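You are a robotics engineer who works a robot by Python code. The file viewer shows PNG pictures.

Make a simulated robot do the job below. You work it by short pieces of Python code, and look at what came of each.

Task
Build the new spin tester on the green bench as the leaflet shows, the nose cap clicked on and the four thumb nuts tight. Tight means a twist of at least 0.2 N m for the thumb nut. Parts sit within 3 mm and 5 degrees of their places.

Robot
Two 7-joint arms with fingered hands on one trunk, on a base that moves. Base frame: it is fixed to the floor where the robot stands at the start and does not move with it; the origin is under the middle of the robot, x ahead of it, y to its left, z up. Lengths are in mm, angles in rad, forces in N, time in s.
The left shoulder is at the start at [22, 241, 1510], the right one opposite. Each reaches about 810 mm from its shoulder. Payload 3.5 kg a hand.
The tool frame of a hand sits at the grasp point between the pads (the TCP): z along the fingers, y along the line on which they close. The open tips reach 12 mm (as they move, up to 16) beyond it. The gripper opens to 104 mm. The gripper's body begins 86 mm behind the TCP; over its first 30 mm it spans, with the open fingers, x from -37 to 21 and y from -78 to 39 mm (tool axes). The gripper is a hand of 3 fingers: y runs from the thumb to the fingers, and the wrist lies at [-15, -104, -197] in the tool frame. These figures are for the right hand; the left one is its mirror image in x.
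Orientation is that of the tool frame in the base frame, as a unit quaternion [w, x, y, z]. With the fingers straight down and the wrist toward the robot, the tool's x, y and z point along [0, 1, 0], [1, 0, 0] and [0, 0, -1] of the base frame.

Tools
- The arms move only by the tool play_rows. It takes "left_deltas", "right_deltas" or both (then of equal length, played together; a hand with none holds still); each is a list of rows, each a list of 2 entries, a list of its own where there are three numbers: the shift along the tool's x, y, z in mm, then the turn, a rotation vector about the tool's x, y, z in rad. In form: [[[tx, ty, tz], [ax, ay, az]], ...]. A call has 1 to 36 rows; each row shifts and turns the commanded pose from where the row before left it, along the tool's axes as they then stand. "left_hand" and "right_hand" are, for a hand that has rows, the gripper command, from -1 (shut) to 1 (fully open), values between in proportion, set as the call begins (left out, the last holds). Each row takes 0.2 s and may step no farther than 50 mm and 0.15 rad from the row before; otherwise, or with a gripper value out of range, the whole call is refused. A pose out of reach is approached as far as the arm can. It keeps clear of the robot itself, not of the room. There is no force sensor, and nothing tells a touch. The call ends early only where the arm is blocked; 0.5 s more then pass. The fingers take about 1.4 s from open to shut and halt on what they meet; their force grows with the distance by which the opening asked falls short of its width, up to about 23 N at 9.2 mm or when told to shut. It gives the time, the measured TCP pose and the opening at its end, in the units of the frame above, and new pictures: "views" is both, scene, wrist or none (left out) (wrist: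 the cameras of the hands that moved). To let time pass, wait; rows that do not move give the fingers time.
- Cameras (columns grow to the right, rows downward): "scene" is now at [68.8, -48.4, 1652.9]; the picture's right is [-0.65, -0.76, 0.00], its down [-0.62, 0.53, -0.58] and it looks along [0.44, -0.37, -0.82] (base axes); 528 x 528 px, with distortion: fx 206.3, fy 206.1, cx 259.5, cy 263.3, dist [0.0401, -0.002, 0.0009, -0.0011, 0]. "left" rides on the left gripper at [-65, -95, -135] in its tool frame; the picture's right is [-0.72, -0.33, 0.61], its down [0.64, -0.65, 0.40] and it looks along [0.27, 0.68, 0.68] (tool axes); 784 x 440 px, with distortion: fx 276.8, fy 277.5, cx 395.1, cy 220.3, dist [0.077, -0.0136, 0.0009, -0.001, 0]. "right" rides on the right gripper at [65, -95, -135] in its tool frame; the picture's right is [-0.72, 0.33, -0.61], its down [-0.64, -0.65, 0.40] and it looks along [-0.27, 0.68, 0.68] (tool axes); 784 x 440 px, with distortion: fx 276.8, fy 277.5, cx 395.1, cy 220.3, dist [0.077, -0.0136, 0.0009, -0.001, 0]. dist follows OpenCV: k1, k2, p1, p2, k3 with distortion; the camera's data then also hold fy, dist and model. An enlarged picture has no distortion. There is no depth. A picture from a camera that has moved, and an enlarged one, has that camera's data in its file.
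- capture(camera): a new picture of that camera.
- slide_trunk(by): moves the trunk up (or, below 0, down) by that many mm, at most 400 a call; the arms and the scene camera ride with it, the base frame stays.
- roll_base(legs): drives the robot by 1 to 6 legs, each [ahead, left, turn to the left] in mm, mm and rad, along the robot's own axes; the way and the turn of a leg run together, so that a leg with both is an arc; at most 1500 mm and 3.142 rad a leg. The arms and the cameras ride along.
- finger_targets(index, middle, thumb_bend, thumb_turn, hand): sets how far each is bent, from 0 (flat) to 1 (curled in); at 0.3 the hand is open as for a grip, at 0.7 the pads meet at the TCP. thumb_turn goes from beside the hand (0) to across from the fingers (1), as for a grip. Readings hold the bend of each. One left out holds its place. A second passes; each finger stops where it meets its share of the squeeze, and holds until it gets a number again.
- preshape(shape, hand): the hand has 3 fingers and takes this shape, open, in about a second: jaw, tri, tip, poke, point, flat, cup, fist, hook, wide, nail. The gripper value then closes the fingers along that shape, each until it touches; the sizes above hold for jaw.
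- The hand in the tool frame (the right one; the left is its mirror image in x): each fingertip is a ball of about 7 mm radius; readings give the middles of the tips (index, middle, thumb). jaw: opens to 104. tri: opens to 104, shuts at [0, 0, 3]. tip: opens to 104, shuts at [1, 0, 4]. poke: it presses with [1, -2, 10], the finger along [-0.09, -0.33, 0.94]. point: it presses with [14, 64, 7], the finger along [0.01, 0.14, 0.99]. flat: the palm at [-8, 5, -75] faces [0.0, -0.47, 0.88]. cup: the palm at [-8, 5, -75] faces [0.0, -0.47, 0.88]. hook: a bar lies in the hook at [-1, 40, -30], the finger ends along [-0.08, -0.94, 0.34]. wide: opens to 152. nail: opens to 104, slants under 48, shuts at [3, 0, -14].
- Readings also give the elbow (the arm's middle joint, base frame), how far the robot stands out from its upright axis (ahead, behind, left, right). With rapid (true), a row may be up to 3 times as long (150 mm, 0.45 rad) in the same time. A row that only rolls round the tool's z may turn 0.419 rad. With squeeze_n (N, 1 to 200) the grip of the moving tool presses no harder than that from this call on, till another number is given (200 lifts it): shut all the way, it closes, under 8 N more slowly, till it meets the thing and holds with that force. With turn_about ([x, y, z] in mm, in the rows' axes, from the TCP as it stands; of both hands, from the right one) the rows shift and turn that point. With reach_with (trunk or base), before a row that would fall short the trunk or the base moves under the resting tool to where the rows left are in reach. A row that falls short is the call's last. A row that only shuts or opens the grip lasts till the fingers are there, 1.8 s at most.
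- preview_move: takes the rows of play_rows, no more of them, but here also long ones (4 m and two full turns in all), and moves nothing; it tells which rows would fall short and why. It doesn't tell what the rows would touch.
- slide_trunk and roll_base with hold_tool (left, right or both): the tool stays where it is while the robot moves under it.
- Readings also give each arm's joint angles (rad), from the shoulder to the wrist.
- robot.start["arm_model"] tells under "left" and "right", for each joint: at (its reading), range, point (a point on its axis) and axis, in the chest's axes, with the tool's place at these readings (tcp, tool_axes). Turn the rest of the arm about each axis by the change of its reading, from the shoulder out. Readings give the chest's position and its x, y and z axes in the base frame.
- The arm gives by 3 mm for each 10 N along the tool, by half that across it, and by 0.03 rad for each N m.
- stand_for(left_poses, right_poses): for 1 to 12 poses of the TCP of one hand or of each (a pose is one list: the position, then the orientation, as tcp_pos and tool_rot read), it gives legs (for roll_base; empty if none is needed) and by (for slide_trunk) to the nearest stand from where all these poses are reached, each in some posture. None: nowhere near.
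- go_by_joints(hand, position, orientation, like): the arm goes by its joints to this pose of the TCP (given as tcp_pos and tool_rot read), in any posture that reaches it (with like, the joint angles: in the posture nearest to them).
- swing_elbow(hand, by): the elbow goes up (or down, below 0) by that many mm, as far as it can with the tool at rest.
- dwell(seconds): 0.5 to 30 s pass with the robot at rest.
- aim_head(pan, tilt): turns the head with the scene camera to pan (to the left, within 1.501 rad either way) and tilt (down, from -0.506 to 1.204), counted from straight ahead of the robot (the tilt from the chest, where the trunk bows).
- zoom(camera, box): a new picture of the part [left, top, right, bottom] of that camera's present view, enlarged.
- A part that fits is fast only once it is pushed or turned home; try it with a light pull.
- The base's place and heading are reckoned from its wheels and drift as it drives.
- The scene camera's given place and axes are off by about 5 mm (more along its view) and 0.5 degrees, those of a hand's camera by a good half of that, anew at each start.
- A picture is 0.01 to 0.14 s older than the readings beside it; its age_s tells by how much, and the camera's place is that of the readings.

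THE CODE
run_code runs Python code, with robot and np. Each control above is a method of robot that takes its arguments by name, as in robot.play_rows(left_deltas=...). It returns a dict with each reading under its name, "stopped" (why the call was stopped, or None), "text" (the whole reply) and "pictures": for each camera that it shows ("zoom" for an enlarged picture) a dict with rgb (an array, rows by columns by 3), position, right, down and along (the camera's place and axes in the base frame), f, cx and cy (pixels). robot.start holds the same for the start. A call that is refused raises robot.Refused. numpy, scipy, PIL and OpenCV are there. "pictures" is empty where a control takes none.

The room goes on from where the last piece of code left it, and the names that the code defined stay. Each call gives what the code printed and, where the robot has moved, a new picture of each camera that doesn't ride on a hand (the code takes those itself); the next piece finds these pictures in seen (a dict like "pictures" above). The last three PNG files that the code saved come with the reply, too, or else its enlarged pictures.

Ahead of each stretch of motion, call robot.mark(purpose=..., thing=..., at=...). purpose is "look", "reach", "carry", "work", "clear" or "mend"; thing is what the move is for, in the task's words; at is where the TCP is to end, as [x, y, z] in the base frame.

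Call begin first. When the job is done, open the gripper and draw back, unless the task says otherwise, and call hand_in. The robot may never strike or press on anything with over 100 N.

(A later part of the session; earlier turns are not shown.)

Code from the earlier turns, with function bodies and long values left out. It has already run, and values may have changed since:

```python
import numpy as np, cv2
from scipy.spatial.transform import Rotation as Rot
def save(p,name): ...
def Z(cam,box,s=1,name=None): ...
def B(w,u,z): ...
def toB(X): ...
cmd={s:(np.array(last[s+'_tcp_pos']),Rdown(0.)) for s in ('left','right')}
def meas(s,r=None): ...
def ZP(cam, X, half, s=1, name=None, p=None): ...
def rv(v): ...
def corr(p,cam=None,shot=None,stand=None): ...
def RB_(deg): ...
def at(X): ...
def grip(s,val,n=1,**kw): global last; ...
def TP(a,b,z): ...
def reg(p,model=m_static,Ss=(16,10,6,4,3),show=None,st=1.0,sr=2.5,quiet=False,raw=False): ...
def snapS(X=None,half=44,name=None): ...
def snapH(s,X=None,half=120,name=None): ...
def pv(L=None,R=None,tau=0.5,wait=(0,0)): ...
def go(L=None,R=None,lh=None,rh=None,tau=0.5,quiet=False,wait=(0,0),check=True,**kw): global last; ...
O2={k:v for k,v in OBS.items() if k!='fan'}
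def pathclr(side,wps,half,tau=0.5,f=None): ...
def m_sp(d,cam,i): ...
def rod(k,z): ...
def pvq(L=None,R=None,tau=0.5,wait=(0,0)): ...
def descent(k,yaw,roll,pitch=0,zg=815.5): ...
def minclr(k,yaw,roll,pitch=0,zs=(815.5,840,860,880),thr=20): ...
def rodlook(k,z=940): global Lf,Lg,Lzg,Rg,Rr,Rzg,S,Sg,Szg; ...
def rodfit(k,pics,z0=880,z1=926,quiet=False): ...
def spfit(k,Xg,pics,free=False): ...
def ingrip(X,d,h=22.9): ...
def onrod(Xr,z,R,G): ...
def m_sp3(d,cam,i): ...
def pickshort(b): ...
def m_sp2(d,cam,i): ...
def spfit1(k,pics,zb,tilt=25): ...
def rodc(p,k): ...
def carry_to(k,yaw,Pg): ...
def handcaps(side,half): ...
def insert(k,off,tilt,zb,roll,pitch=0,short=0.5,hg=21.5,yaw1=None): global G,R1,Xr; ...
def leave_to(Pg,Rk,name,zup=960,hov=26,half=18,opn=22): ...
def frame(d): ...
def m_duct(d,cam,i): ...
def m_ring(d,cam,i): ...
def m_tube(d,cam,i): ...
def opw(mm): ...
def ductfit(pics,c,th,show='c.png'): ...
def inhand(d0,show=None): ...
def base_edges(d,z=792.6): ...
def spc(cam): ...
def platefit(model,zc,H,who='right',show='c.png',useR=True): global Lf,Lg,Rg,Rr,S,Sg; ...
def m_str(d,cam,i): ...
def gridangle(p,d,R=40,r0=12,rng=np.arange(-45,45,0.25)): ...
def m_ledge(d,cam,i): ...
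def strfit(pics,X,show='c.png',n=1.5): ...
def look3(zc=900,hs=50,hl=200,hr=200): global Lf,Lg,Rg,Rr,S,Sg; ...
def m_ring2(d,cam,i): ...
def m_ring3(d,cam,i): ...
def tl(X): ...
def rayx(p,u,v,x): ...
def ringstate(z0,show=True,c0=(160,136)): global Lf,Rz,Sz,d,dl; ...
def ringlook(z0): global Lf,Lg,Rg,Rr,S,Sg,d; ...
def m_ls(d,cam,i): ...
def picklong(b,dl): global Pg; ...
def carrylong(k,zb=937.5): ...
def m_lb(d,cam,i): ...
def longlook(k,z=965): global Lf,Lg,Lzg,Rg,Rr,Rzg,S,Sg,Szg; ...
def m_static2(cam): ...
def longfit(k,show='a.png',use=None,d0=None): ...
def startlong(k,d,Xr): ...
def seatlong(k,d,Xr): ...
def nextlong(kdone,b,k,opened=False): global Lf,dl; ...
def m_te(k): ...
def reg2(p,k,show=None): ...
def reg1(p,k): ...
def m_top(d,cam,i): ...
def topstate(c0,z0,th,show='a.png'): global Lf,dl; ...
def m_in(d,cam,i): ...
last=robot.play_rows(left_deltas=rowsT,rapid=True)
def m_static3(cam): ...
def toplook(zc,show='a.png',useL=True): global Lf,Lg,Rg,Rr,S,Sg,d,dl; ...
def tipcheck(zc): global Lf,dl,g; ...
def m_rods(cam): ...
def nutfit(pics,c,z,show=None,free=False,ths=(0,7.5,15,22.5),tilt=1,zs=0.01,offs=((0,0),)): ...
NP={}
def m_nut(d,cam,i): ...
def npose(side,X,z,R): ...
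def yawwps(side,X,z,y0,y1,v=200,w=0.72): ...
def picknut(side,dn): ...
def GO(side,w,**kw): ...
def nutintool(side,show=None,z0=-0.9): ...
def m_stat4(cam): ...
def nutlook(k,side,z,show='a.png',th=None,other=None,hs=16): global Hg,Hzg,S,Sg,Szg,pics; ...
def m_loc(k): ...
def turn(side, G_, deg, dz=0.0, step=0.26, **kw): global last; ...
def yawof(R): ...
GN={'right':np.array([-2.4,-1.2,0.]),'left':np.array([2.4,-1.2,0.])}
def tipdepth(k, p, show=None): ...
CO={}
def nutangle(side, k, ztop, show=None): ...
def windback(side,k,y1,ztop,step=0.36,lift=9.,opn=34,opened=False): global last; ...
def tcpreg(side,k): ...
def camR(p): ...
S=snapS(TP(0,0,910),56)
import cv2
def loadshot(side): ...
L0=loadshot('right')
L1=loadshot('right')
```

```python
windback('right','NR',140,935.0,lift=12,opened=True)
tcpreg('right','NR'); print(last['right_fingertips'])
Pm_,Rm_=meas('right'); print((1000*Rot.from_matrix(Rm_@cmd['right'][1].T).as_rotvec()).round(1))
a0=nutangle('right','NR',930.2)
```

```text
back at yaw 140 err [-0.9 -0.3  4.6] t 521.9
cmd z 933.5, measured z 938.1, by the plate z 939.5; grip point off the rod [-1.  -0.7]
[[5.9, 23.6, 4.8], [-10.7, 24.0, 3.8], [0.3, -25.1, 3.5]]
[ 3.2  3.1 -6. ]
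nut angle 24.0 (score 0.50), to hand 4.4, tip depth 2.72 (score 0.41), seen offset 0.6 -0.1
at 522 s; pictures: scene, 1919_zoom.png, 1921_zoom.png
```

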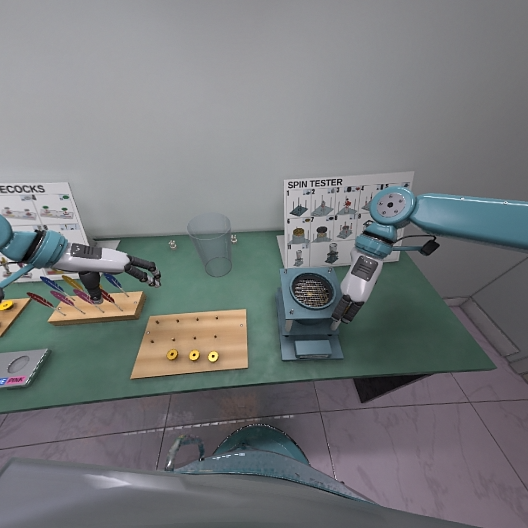

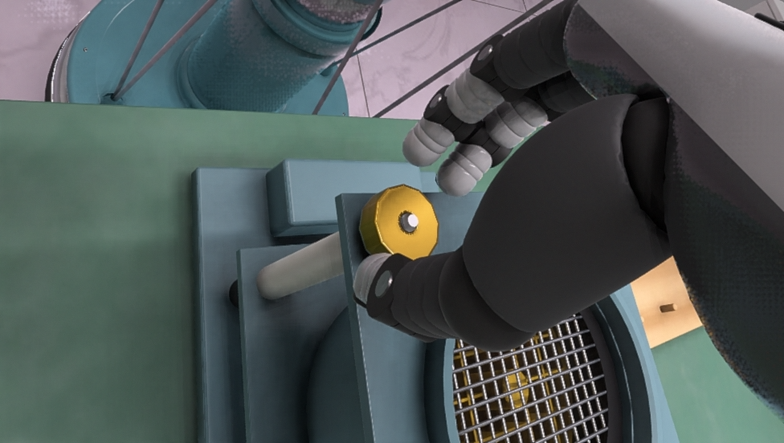

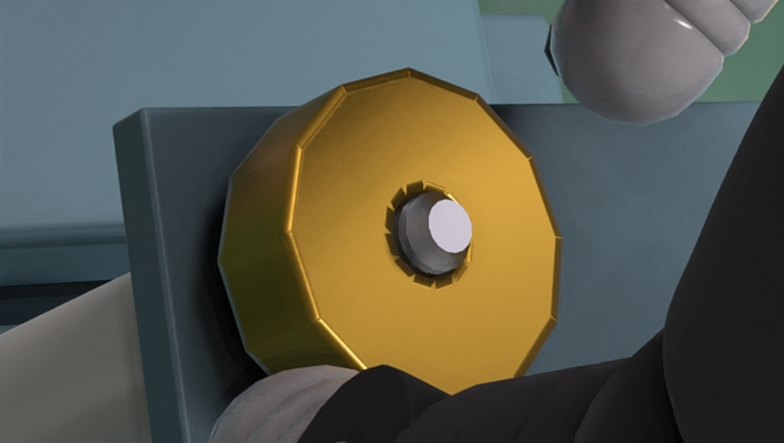

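```python
P,R=cmd['right']; cmd['right']=(P+[0,0,4.3],rv([0,0,-0.004])@R)
P,R=cmd['right']
go(None,[(np.r_[P[:2],929.3],R,40)],tau=0.2,quiet=True)
tcpreg('right','NR')
grip('right',-1,1,squeeze_n=22)
Pm_,Rm_=meas('right'); print((Pm_-cmd['right'][0]).round(1),(1000*Rot.from_matrix(Rm_@cmd['right'][1].T).as_rotvec()).round(1))
a1=nutangle('right','NR',930.2)
turn('right',GN['right'],20,dz=0.0)
a2=nutangle('right','NR',930.2,show='a.png')
```

```text
3 rows: ['every row is in reach']
cmd z 929.3, measured z 929.0, by the plate z 930.0; grip point off the rod [-0.8  2.3]
right width 22.5 tips [[5.1, 15.7, 3.7], [-10.2, 15.5, 3.7], [-0.8, -21.2, 2.4]] bend [0.63, 0.63, 0.59, 1.0] t 523.8 None
[-0.7  0.9  0. ] [-3.1  3.3  0.5]
nut angle 24.4 (score 0.49), to hand 4.6, tip depth 1.56 (score 0.37), seen offset 0.3 -0.6
yaw 120 err [-0.6  0.2  1.6] rot [2. 4. 2.] tips [[8.1, 11.2, 3.8], [-11.8, 11.8, 2.1], [-2.8, -18.9, 2.3]] t 524.9
nut angle 23.7 (score 0.46), to hand 23.8, tip depth -1.87 (score 0.65), seen offset 0.1 -1.5
at 525 s; pictures: scene, a.png
```

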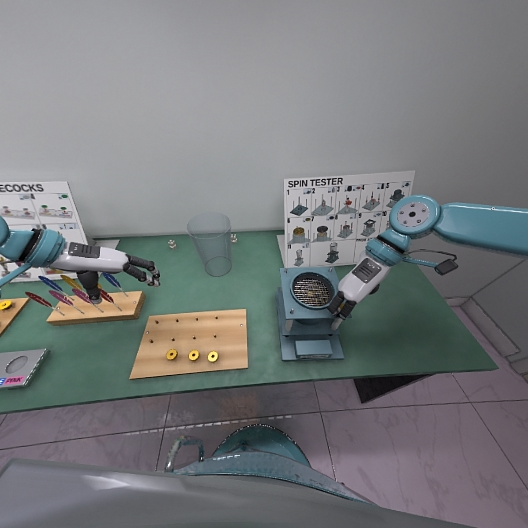

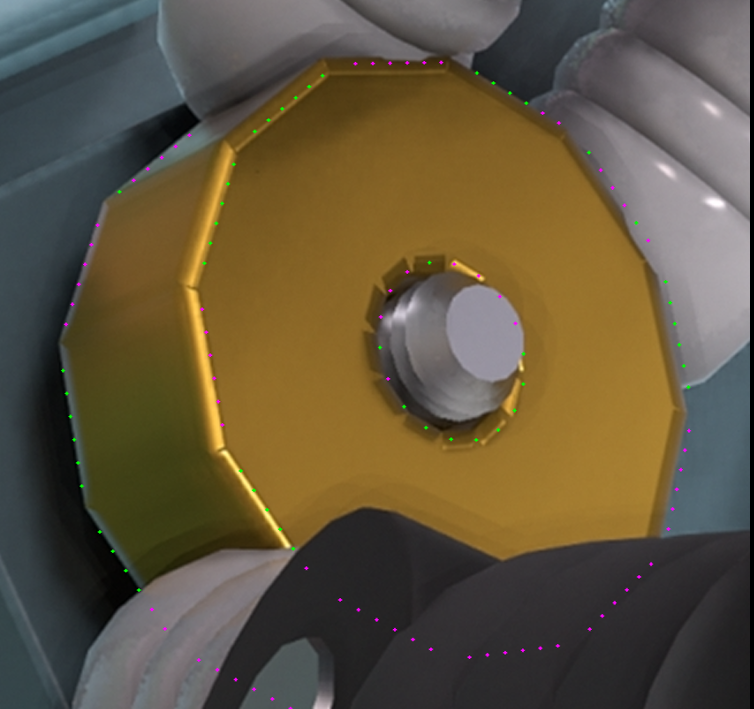

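```python
turn('right',GN['right'],12,dz=0.0)
a2=nutangle('right','NR',930.2,show='a.png')
L0=loadshot('right'); Hl=snapH('right',rod('NR',900),200)
grip('right',opw(34),1,squeeze_n=22)
L1=loadshot('right'); Hu=snapH('right',rod('NR',900),200)
for L in (L0,L1):
    Pm_,Rm_=L['pose']; print((Pm_-cmd['right'][0]).round(1),(1000*Rot.from_matrix(Rm_@cmd['right'][1].T).as_rotvec()).round(1))
a2=nutangle('right','NR',930.2)
save(np.vstack([L0['p']['rgb'],L1['p']['rgb']]),'b.png')
print({k:(v if np.isscalar(v) else '') for k,v in L0['p'].items()})
```

```text
yaw 108 err [-0.7 -0.   1.2] rot [4. 0. 6.] tips [[8.6, 10.2, 3.8], [-11.8, 11.7, 4.1], [-5.5, -18.4, 2.2]] t 525.7
nut angle 22.3 (score 0.52), to hand 4.1, tip depth -1.84 (score 0.61), seen offset -0.9 -0.7
right width 35.7 tips [[6.9, 24.4, 4.0], [-10.5, 24.4, 3.8], [-0.8, -24.8, 2.7]] bend [0.57, 0.57, 0.56, 1.0] t 527.1 None
[-0.7 -0.   1.2] [4.  0.1 6.5]
[-0.3  0.9 -0.3] [2.  0.  0.5]
nut angle 22.2 (score 0.57), to hand 4.4, tip depth 1.31 (score 0.48), seen offset -0.6 -0.1
{'position': '', 'right': '', 'down': '', 'along': '', 'f': 291.1, 'cx': 392.9, 'cy': 222.2, 'age_s': 0.029, 'rgb': '', 'cam': 'right'}
at 527 s; pictures: scene, a.png, b.png
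```

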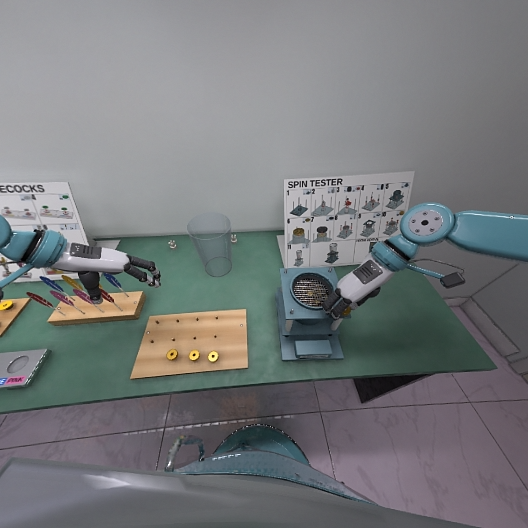

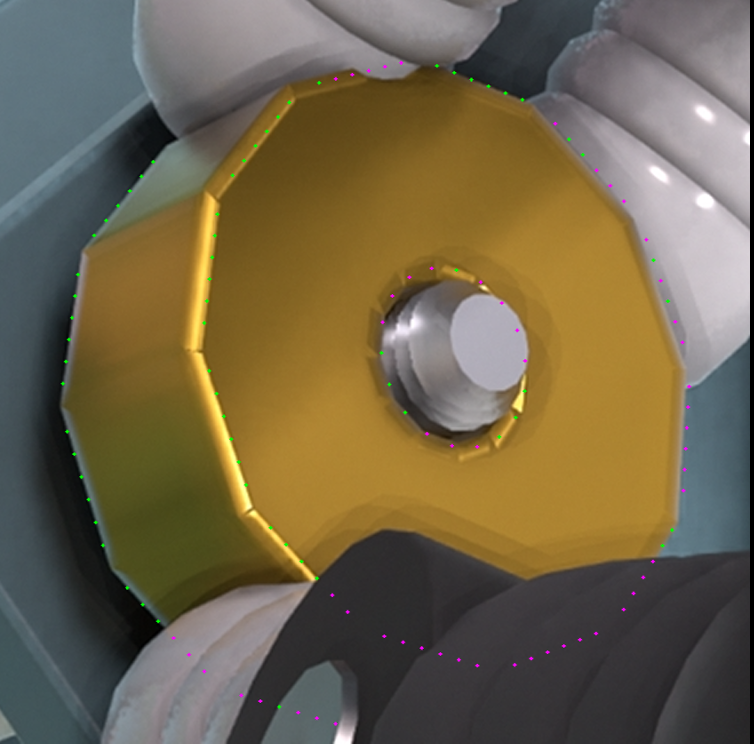

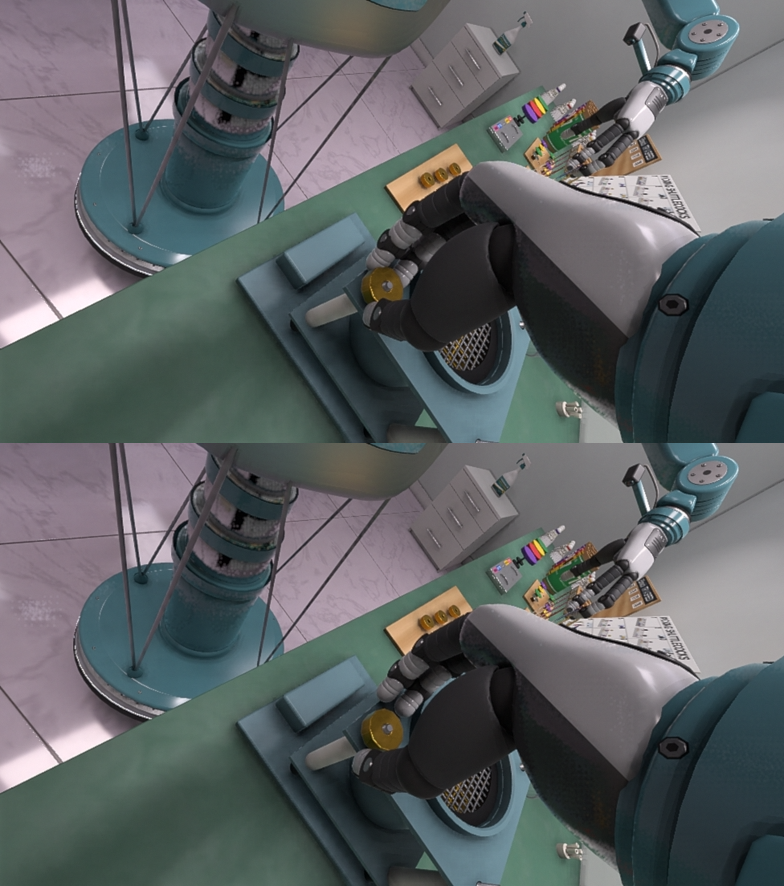

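```python
from scipy.optimize import least_squares
def springback(La,Lb,show=None):
    pa,pb=La['p'],Lb['p']; ga=cv2.cvtColor(pa['rgb'],cv2.COLOR_RGB2GRAY); gb=cv2.cvtColor(pb['rgb'],cv2.COLOR_RGB2GRAY)
    def nrm(g): g=g.astype(np.float32); return np.clip(128+1.5*(cv2.GaussianBlur(g,(0,0),0.8)-cv2.GaussianBlur(g,(0,0),8)),0,255).astype(np.uint8)
    ga,gb=nrm(ga),nrm(gb)
    pts=cv2.goodFeaturesToTrack(ga,900,0.01,6); nx,st,er=cv2.calcOpticalFlowPyrLK(ga,gb,pts,None,winSize=(15,15),maxLevel=2)
    bk,st2,_=cv2.calcOpticalFlowPyrLK(gb,ga,nx,None,winSize=(15,15),maxLevel=2)
    ok=(st[:,0]>0)&(st2[:,0]>0)&(np.linalg.norm(bk-pts,axis=2)[:,0]<0.15); a=pts[ok,0].astype(float); b=nx[ok,0].astype(float)
    Rc=camR(pa); C=np.array(pa['position']); ray=np.c_[(a[:,0]-pa['cx'])/pa['f'],(a[:,1]-pa['cy'])/pa['f'],np.ones(len(a))]@Rc
    Pm_,Rm_=La['pose']
    # drop the hand's own pixels; depth: bench plane where the ray meets the bench, else far
    side=pa['cam']; uu=a[:,0] if side=='right' else 784-a[:,0]
    keep=~((uu>340)&(a[:,1]>150)&(a[:,1]<360))&~((uu>590)&(a[:,1]>200))
    dep=[]
    for r_ in ray:
        t=(790-C[2])/r_[2] if r_[2]<-1e-3 else 1e9; X=toB(C+r_*min(t,5000))
        if -160<X[0]<380 and t<3000:
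            if abs(X[0]+9)<130 and abs(X[1]-16)<130: t=-1
        else: t=min(1800,(0-C[2])/r_[2] if r_[2]<-1e-3 else 1800) if X[0]<0 else 700
        dep.append(t)
    dep=np.array(dep); keep&=dep>0; X=C+ray*dep[:,None]
    def res(v):
        Rr=rv(v[:3]/1000); Y=((X[keep]-Pm_-v[3:])@Rr+Pm_-C)@Rc.T
        return np.r_[(np.c_[Y[:,0]/Y[:,2]*pb['f']+pb['cx'],Y[:,1]/Y[:,2]*pb['f']+pb['cy']]-b[keep]).ravel(),v[3:]*0.05]
    s=least_squares(res,np.zeros(6),loss='cauchy',f_scale=0.15); r_=res(s.x)[:-3]
    print('spring-back rot (mrad)',s.x[:3].round(1),'shift',s.x[3:].round(2),'n',keep.sum(),'median err %.2f'%np.median(abs(r_)),'-> torque about z %.2f Nm'%(-s.x[2]/30)); return s.x
v=springback(L0,L1)
```

```text
spring-back rot (mrad) [ 1.   2.1 -4.2] shift [ 0.3  0.5 -0.7] n 323 median err 0.09 -> torque about z 0.14 Nm
at 527 s; pictures: none, as the robot has not moved
```

```python
def rerr(side):
    Pm_,Rm_=meas(side); print('err tool',(cmd[side][1].T@(Pm_-cmd[side][0])).round(1),'rot',(1000*Rot.from_matrix(Rm_@cmd[side][1].T).as_rotvec()).round(1),'tips',last[side+'_fingertips'],last[side+'_bend'],'t',last['clock'])
robot.mark(purpose='work',thing='thumb nut (near right): final twist with the thumb',at=at(cmd['right'][0]))
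grip('right',-1,3,squeeze_n=200)
turn('right',GN['right'],25,dz=0.0)
a1=nutangle('right','NR',930.2); La=loadshot('right'); rerr('right')
last=robot.finger_targets(index=0.8,middle=0.8,thumb_bend=0.8,thumb_turn=0.96,hand='right'); rerr('right')
a2=nutangle('right','NR',930.2,show='a.png'); Lb=loadshot('right')
v=springback(Lb,La)
```

```text
right width 15.0 tips [[5.9, 11.0, 4.1], [-11.1, 12.6, 4.0], [0.4, -20.0, 2.4]] bend [0.68, 0.67, 0.6, 1.0] t 529.7 None
yaw 83 err [-1.7  2.5  1. ] rot [6. 1. 6.] tips [[6.9, 7.2, 3.4], [-9.5, 13.3, 4.4], [-5.0, -19.2, 1.5]] t 530.8
nut angle 18.5 (score 0.42), to hand 25.4, tip depth 2.21 (score 0.49), seen offset 0.4 -0.7
err tool [ 2.6  1.6 -1. ] rot [6.3 0.7 6.2] tips [[6.9, 7.2, 3.4], [-9.5, 13.3, 4.4], [-5.0, -19.2, 1.5]] [0.7, 0.65, 0.62, 1.0] t 530.8
err tool [ 2.7  2.1 -1.5] rot [-1.6  2.4  8.1] tips [[5.9, 8.0, 2.8], [-10.0, 12.4, 2.9], [1.4, -21.9, 5.3]] [0.7, 0.67, 0.69, 1.0] t 532.2
nut angle 18.1 (score 0.33), to hand 24.9, tip depth 2.21 (score 0.31), seen offset -0.8 0.7
spring-back rot (mrad) [ 6.1 -3.8 -2.2] shift [-1.  -2.1 -0.1] n 416 median err 0.20 -> torque about z 0.07 Nm
at 532 s; pictures: scene, a.png
```

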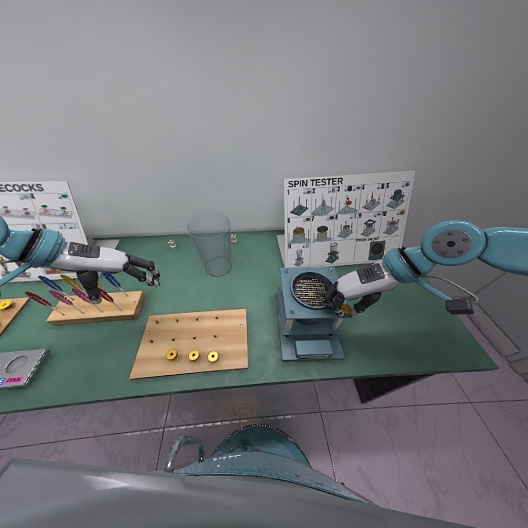

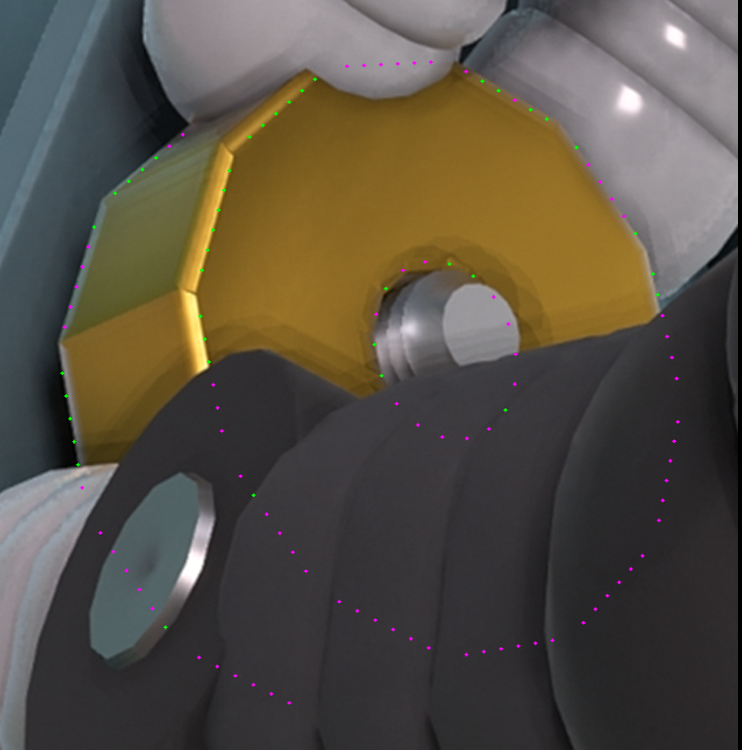

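```python
grip('right',opw(30),2,squeeze_n=200); rerr('right'); print(last['right_shape'])
Lc=loadshot('right')
v=springback(Lb,Lc); v=springback(La,Lc)
a2=nutangle('right','NR',930.2,show='a.png')
```

```text
right width 31.8 tips [[6.2, 21.4, 4.1], [-11.1, 20.7, 2.9], [1.0, -23.8, 3.3]] bend [0.58, 0.59, 0.57, 1.0] t 533.8 None
err tool [ 1.1  1.1 -1.1] rot [ 9.  -5.9  1.9] tips [[6.2, 21.4, 4.1], [-11.1, 20.7, 2.9], [1.0, -23.8, 3.3]] [0.58, 0.59, 0.57, 1.0] t 533.8
wide
spring-back rot (mrad) [ 9.  -8.6 -5.8] shift [-0.4 -2.2  1.2] n 415 median err 0.15 -> torque about z 0.19 Nm
spring-back rot (mrad) [ 2.9 -4.5 -3.3] shift [ 1.1 -0.1  1.6] n 412 median err 0.10 -> torque about z 0.11 Nm
nut angle 17.7 (score 0.49), to hand 24.8, tip depth 1.33 (score 0.51), seen offset 0.3 2.1
at 534 s; pictures: scene, a.png
```

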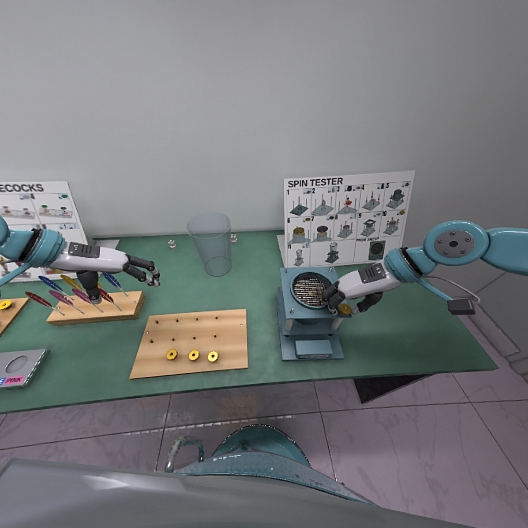

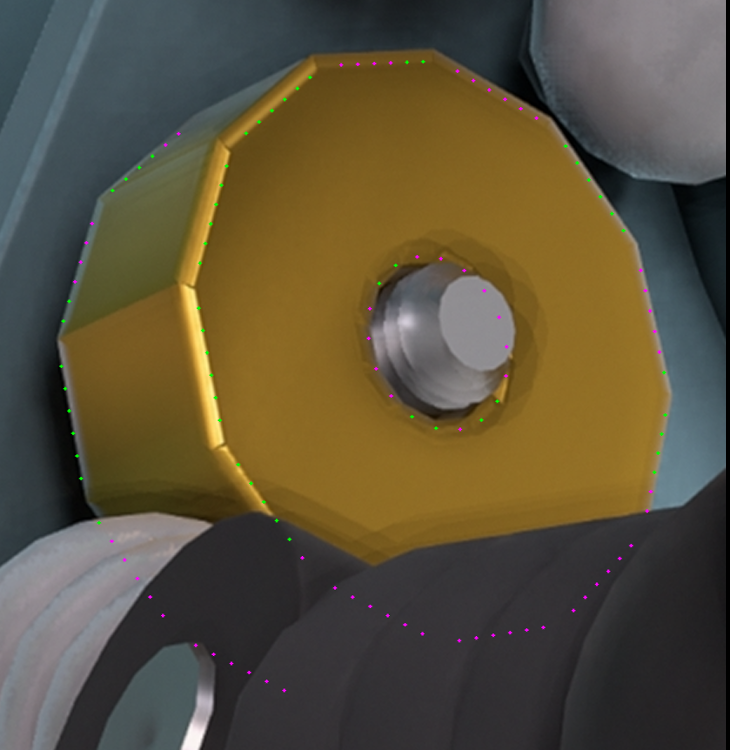

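```python
G0=GN['right'].copy(); G1=np.array([-7.5,-1.2,0.])
y1=140; CO[('right','NR')]=RB_(y1)@(G0-G1)
windback('right','NR',y1,929.6+1.5,lift=10,opened=True); CO.pop(('right','NR'))
rerr('right')
last=robot.finger_targets(index=0.5,middle=0.57,thumb_bend=0.55,thumb_turn=1.0,hand='right'); rerr('right')
Lf=loadshot('right')
a0=nutangle('right','NR',930.2)
q=ZP('right',rod('NR',922),90,2,name='c.png')
```

```text
back at yaw 140 err [-1.   0.8 -0.5] t 535.8
err tool [0.4 1.2 0.5] rot [ 4.4 -0.8 -1.5] tips [[6.2, 21.4, 4.1], [-11.5, 21.9, 4.4], [0.5, -22.6, 3.1]] [0.58, 0.58, 0.58, 1.0] t 535.8
err tool [0.3 1.2 0.6] rot [ 3.8  1.2 -3.5] tips [[5.8, 33.7, 3.5], [-10.8, 24.5, 3.9], [0.5, -26.4, 2.9]] [0.5, 0.56, 0.55, 1.0] t 536.8
nut angle 17.8 (score 0.46), to hand 28.0, tip depth 2.34 (score 0.45), seen offset 0.1 0.3
at 537 s; pictures: scene, c.png
```

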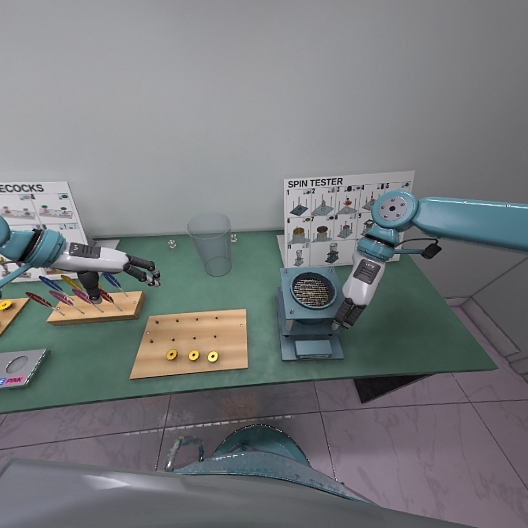

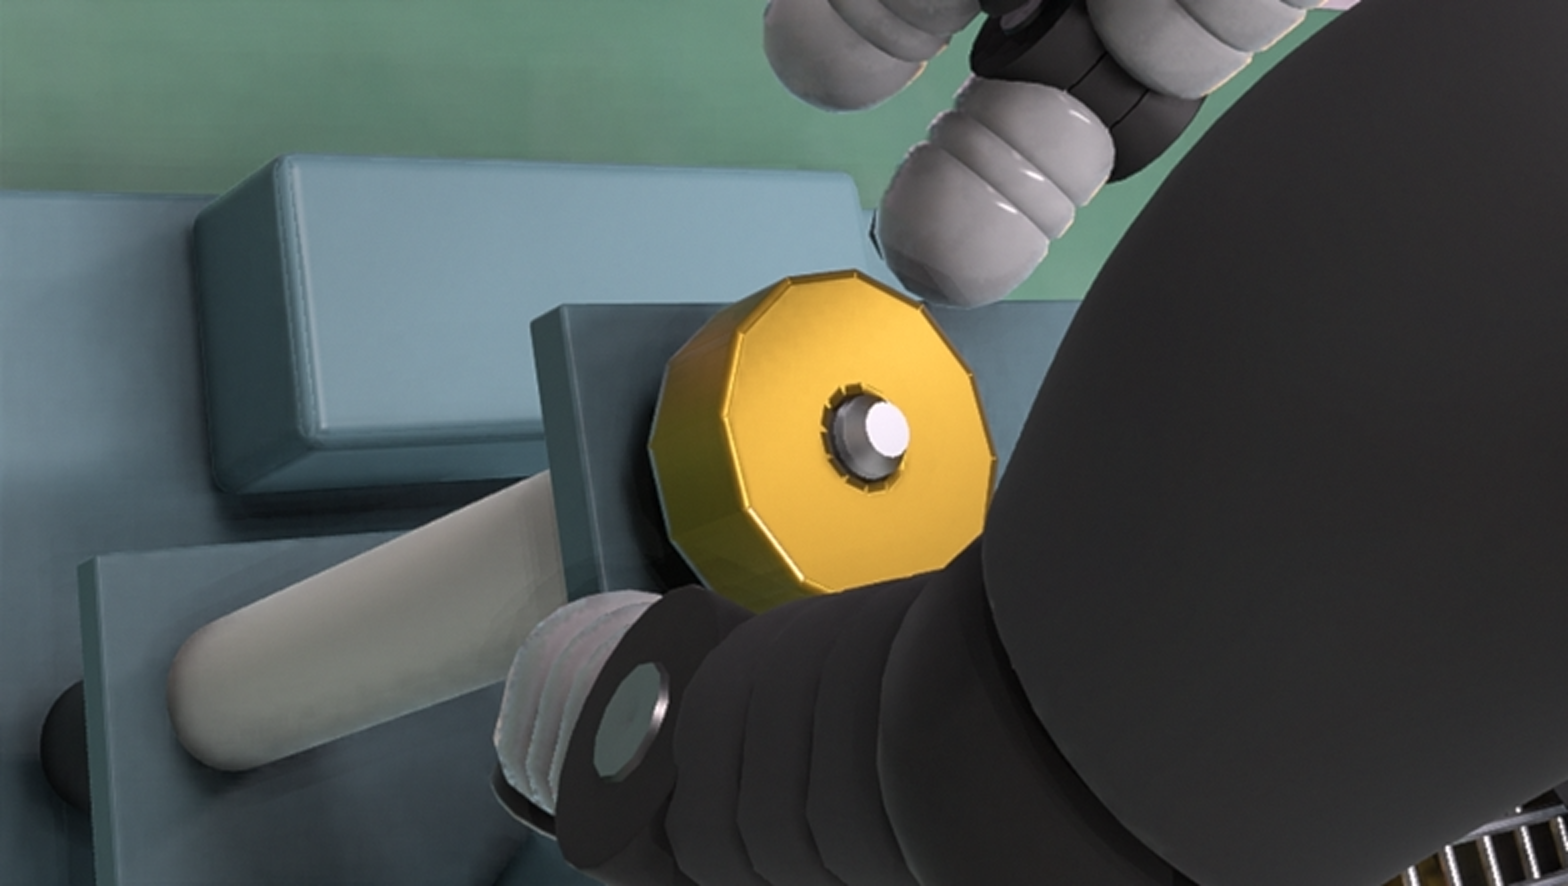

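```python
last=robot.finger_targets(middle=0.8,thumb_bend=0.8,hand='right'); rerr('right')
La=loadshot('right'); v=springback(La,Lf)
a1=nutangle('right','NR',930.2)
turn('right',G1,20,dz=0.0); rerr('right')
Lb=loadshot('right')
a2=nutangle('right','NR',930.2,show='a.png')
```

```text
err tool [ 1.7 -2.6 -0.2] rot [-1.3 -2.5 -3.5] tips [[5.8, 33.7, 3.5], [-12.4, 16.5, 2.2], [-0.9, -14.8, 3.6]] [0.5, 0.64, 0.65, 1.0] t 537.8
spring-back rot (mrad) [ 4.2  2.2 -0.7] shift [-1.5  4.2 -0.3] n 208 median err 0.15 -> torque about z 0.02 Nm
nut angle 18.0 (score 0.37), to hand 28.2, tip depth -0.65 (score 0.30), seen offset 0.5 -0.7
yaw 120 err [-3.8 -1.9 -0.2] rot [-4.  2.  8.] tips [[5.8, 33.7, 3.5], [-11.7, 16.6, 0.8], [-1.0, -10.1, 3.1]] t 539.0
err tool [ 4.1 -0.9  0.2] rot [-4.2  1.5  7.8] tips [[5.8, 33.7, 3.5], [-11.7, 16.6, 0.8], [-1.0, -10.1, 3.1]] [0.5, 0.65, 0.67, 1.0] t 539.0
nut angle 15.9 (score 0.25), to hand 15.5, tip depth -2.00 (score 0.12), seen offset -0.7 0.2
at 539 s; pictures: scene, a.png
```

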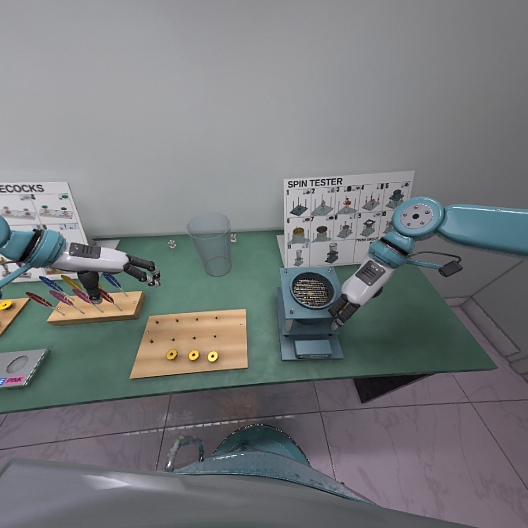

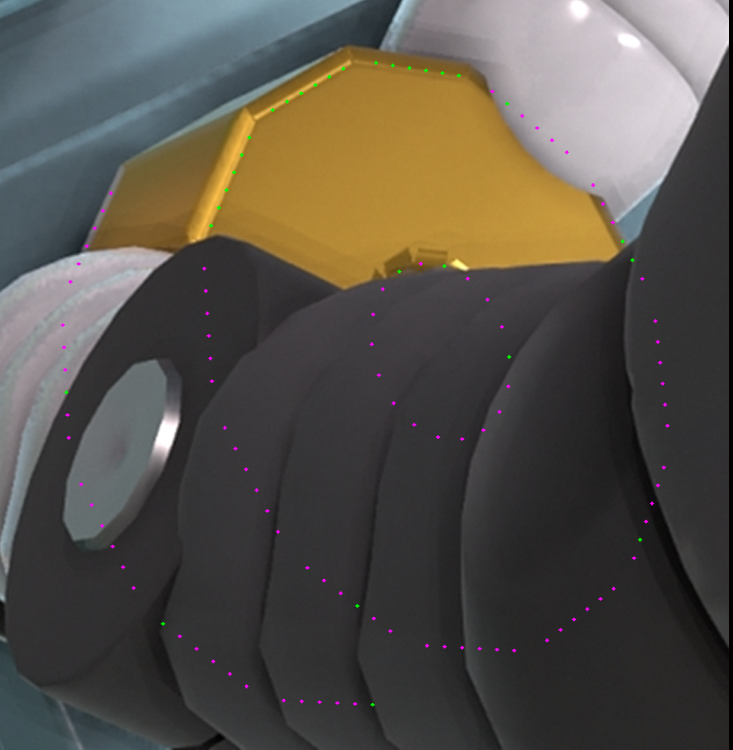

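```python
last=robot.finger_targets(middle=0.54,thumb_bend=0.54,hand='right'); rerr('right')
Lc=loadshot('right'); v=springback(Lb,Lc)
def rodtorque(side,k,La,v):
    Pm_,Rm_=La['pose']; F=np.r_[v[3:5]/0.15,0]; r_=Pm_-rod(k,Pm_[2]); t=-v[2]/30-np.cross(r_,F)[2]/1000
    print('side force %.0f N, torque about the rod %.2f Nm'%(np.linalg.norm(F),t)); return t
rodtorque('right','NR',Lb,v)
a2=nutangle('right','NR',930.2,show='a.png')
S=snapS(TP(0,0,910),56); Sg=reg(S,model=m_stat4)
```

```text
err tool [-1.1  1.3 -0.9] rot [-2.  -0.2  1.6] tips [[5.8, 33.7, 3.5], [-11.5, 28.9, 3.0], [-0.4, -28.9, 2.3]] [0.5, 0.54, 0.53, 1.0] t 540.2
spring-back rot (mrad) [ 1.7 -2.8 -7. ] shift [3.1 4.7 0.7] n 305 median err 0.21 -> torque about z 0.23 Nm
side force 38 N, torque about the rod 0.54 Nm
nut angle 16.2 (score 0.48), to hand 16.1, tip depth 1.39 (score 0.44), seen offset -0.0 -0.5
{'x': (0.95, 0.38), 'y': (1.0, 0.44), 'z': (0.84, 0.45), 'a': (-1.19, 1.01), 'b': (2.94, 0.86), 'c': (1.98, 0.52)} inl 213 / 264
at 540 s; pictures: scene, a.png
```

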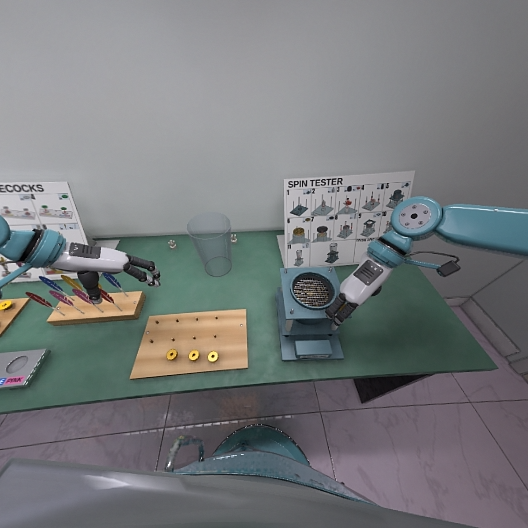

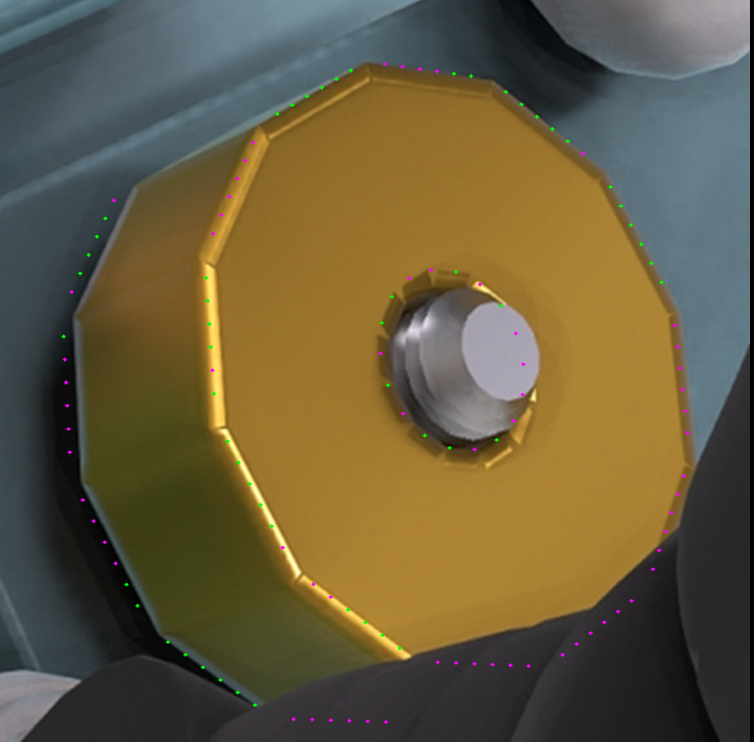

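```python
print({k:O2[k] for k in ['NR','top','plate','cNR']})
P,R=cmd['right']; n3=NP['n3']; X3=B(n3['w'],n3['u'],0); R85=RB_(85)
w=[(P+[0,0,40],R,160),(B(-95,100,985),RB_(100),230),(npose('right',X3,900,R85),R85,230),(npose('right',X3,828,R85),R85,180)]
pv(None,w); pathclr('right',w,27)
```

```text
{'NR': (array([ 404.6, -709.6,    0. ]), 3, 792, 932.4), 'top': (array([ 480.5, -671.8,    0. ]), 55.9, 911, 926), 'plate': (array([ 480.5, -671.8,    0. ]), 75, 911, 917), 'cNR': (array([ 402. , -710.9,    0. ]), 18, 911, 917)}
14 rows: ['every row is in reach']
14 {'FL': (134.6, 'm3', 4), 'FR': (101.8, 't2', 0), 'NL': (36.1, 't3', 6), 'NR': (14.5, 't3', 1), 'tube': (216.3, 'x', 13), 'duct': (30.2, 'm3', 0), 'mesh': (21.8, 'm3', 0), 'sFR': (100.4, 't3', 0), 'sNR': (17.6, 't3', 0), 'sFL': (137.7, 'm3', 4), 'sNL': (52.2, 't3', 6), 'f1': (273.7, 'm1', 11), 'f2': (254.7, 'm1', 11), 'top': (16.1, 'm3', 0), 'cFL': (128.1, 'm3', 4), 'cFR': (90.8, 't3', 0), 'cNL': (42.9, 't3', 6), 'cNR': (6.3, 't3', 0), 'plate': (4.7, 'm3', 0), 'fan': (83.0, 'm3', 0)}
at 540 s; pictures: scene
```

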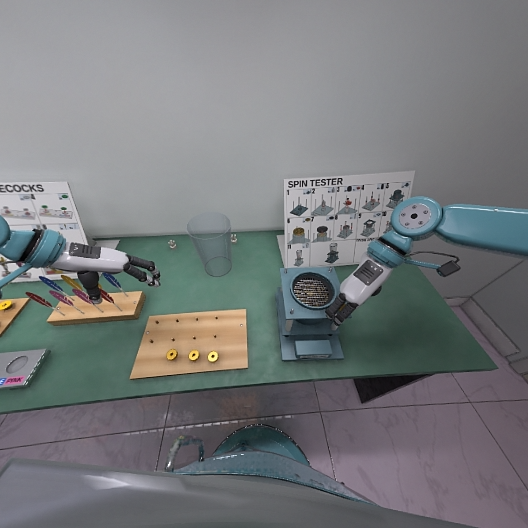

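```python
robot.mark(purpose='reach',thing='thumb nut (second)',at=at(npose('right',X3,799.5,R85)))
go(None,w,rh=opw(38),quiet=True); rerr('right')
pH=corr(snapH('right',B(n3['w'],n3['u'],796),60))
dn=nutfit([pH],(n3['w'],n3['u']),800.4,ths=(0,10,20),offs=((0,0),(2,0),(-2,0),(0,2),(0,-2)),show='a.png')
```

```text
14 rows: ['every row is in reach']
err tool [2.3 1.4 1.9] rot [-4.3 -1.2  1.8] tips [[7.0, 26.3, 3.7], [-11.7, 25.8, 3.6], [0.5, -26.0, 3.1]] [0.55, 0.55, 0.56, 1.0] t 543.5
0.558 {'w': -109.7, 'u': 274.5, 'z': 800.4, 'th': -0.1, 'tw': -0.4, 'tu': 0.1}
0.553 {'w': -109.7, 'u': 274.5, 'z': 800.4, 'th': 29.6, 'tw': -0.2, 'tu': 0.3}
0.553 {'w': -109.7, 'u': 274.5, 'z': 800.4, 'th': -0.3, 'tw': -0.3, 'tu': 0.2}
at 543 s; pictures: scene, a.png
```

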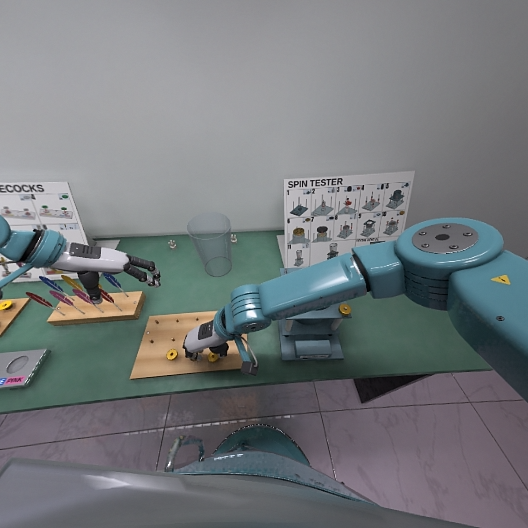

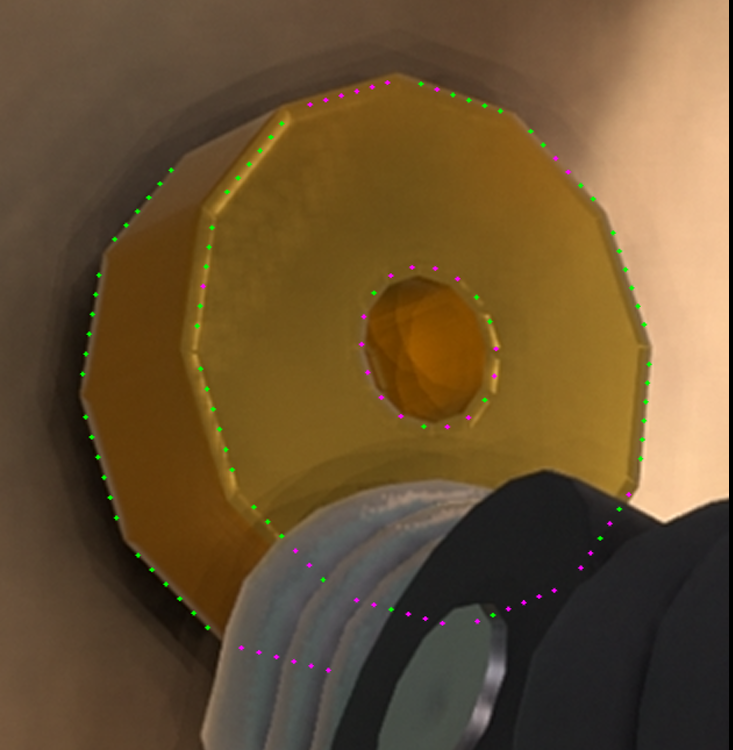

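```python
picknut('right',dn); rerr('right')
dn2,p_=nutintool('right',show='a.png')
```

```text
move [  2.5  -2.5 -26.6]
4 rows: ['every row is in reach']
right width 17.7 tips [[6.1, 16.2, 3.7], [-10.7, 14.8, 4.3], [-0.8, -18.3, 2.7]] bend [0.63, 0.64, 0.62, 1.0] t 546.5 None
err tool [ 1.6 -0.2  0.6] rot [-2.3 -1.6  1.8] tips [[6.1, 16.2, 3.7], [-10.7, 14.8, 4.3], [-0.8, -18.3, 2.7]] [0.63, 0.64, 0.62, 1.0] t 546.5
0.519 {'w': -109.9, 'u': 274.2, 'z': 799.7, 'th': 2.2, 'tw': 0.5, 'tu': 18.7}
0.519 {'w': -109.9, 'u': 274.2, 'z': 799.7, 'th': 2.2, 'tw': 0.5, 'tu': 18.7}
0.519 {'w': -109.9, 'u': 274.2, 'z': 799.7, 'th': 2.2, 'tw': 0.5, 'tu': 18.7}
nut in tool [-1.5  0.5  1.1] [-0.  0. -1.] angle 2.2
at 546 s; pictures: scene, a.png
```

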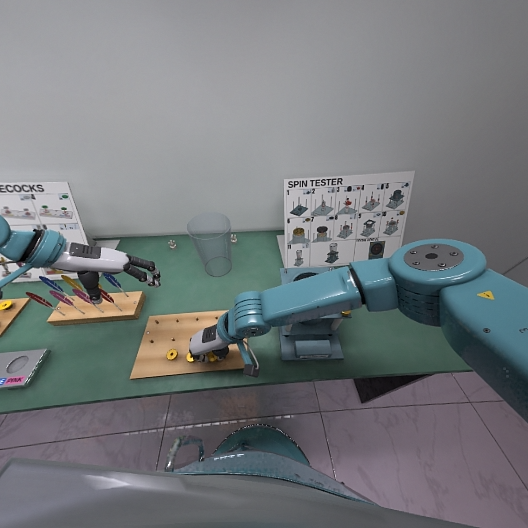

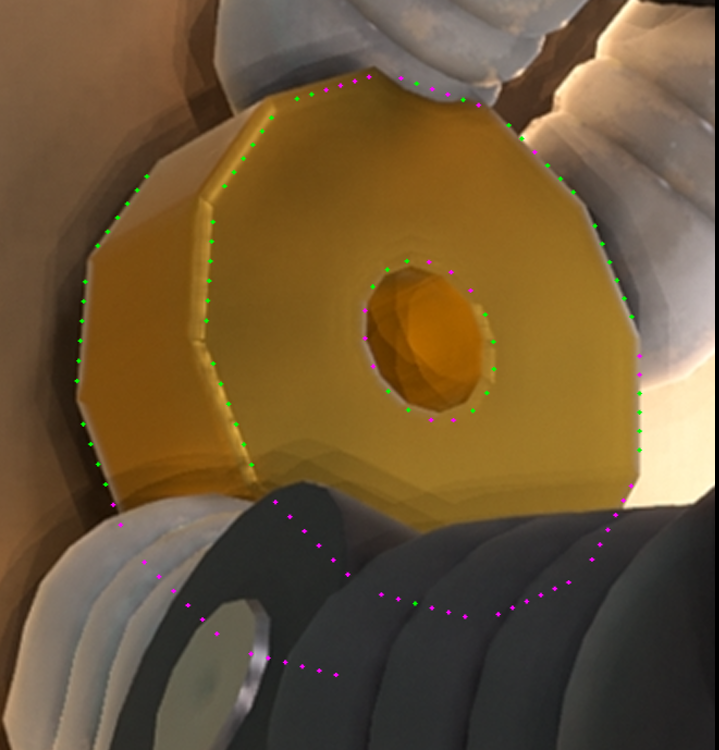

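```python
P,R=cmd['right']; Ph=npose('right',rod('FR',0),951,R85)
w=[(P+[0,0,30],R,120),(B(-95,235,965),R,220),(B(-50,130,985),R,230),(Ph+[0,0,26],R,230),(Ph,R,80)]
pv(None,w); pathclr('right',w,17)
robot.mark(purpose='carry',thing='thumb nut (second) onto the far-right rod',at=at(npose('right',rod('FR',0),933,R85)))
go(None,w,quiet=True); rerr('right')
d=nutlook('FR','right',950.5,other='left')
```

```text
16 rows: ['every row is in reach']
16 {'FL': (52.9, 'm3', 10), 'FR': (11.9, 't3', 15), 'NL': (46.4, 't3', 8), 'NR': (90.5, 't3', 11), 'tube': (197.9, 'm1', 8), 'duct': (38.9, 'i3', 15), 'mesh': (30.8, 'i3', 15), 'sFR': (28.6, 't3', 15), 'sNR': (97.6, 't3', 11), 'sFL': (66.6, 'm3', 10), 'sNL': (63.2, 't3', 8), 'f1': (277.2, 'p2', 0), 'f2': (258.7, 'm1', 0), 'top': (15.7, 'i3', 15), 'cFL': (58.6, 'm3', 10), 'cFR': (22.1, 'm3', 15), 'cNL': (55.8, 't3', 8), 'cNR': (88.4, 't3', 11), 'plate': (22.0, 'i3', 15), 'fan': (93.5, 'i3', 15)}
16 rows: ['every row is in reach']
err tool [0.8 1.1 1.5] rot [0.  0.  1.8] tips [[6.3, 14.5, 4.7], [-11.0, 14.3, 3.4], [0.9, -17.1, 2.9]] [0.64, 0.64, 0.63, 1.0] t 550.0
0.442 {'w': 47.3, 'u': -42.4, 'z': 951.5, 'th': 1.4, 'tw': -14.1, 'tu': 27.6}
0.44 {'w': 47.6, 'u': -42.7, 'z': 951.1, 'th': 1.5, 'tw': -11.7, 'tu': 32.2}
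0.436 {'w': 47.3, 'u': -42.5, 'z': 951.5, 'th': 31.3, 'tw': -13.0, 'tu': 28.7}
top offset -0.8 3.7 z 951.5 | bottom offset -0.6 3.3 | tilt -14 28 | angle 1.4
at 550 s; pictures: scene, b.png, c.png, a.png
```

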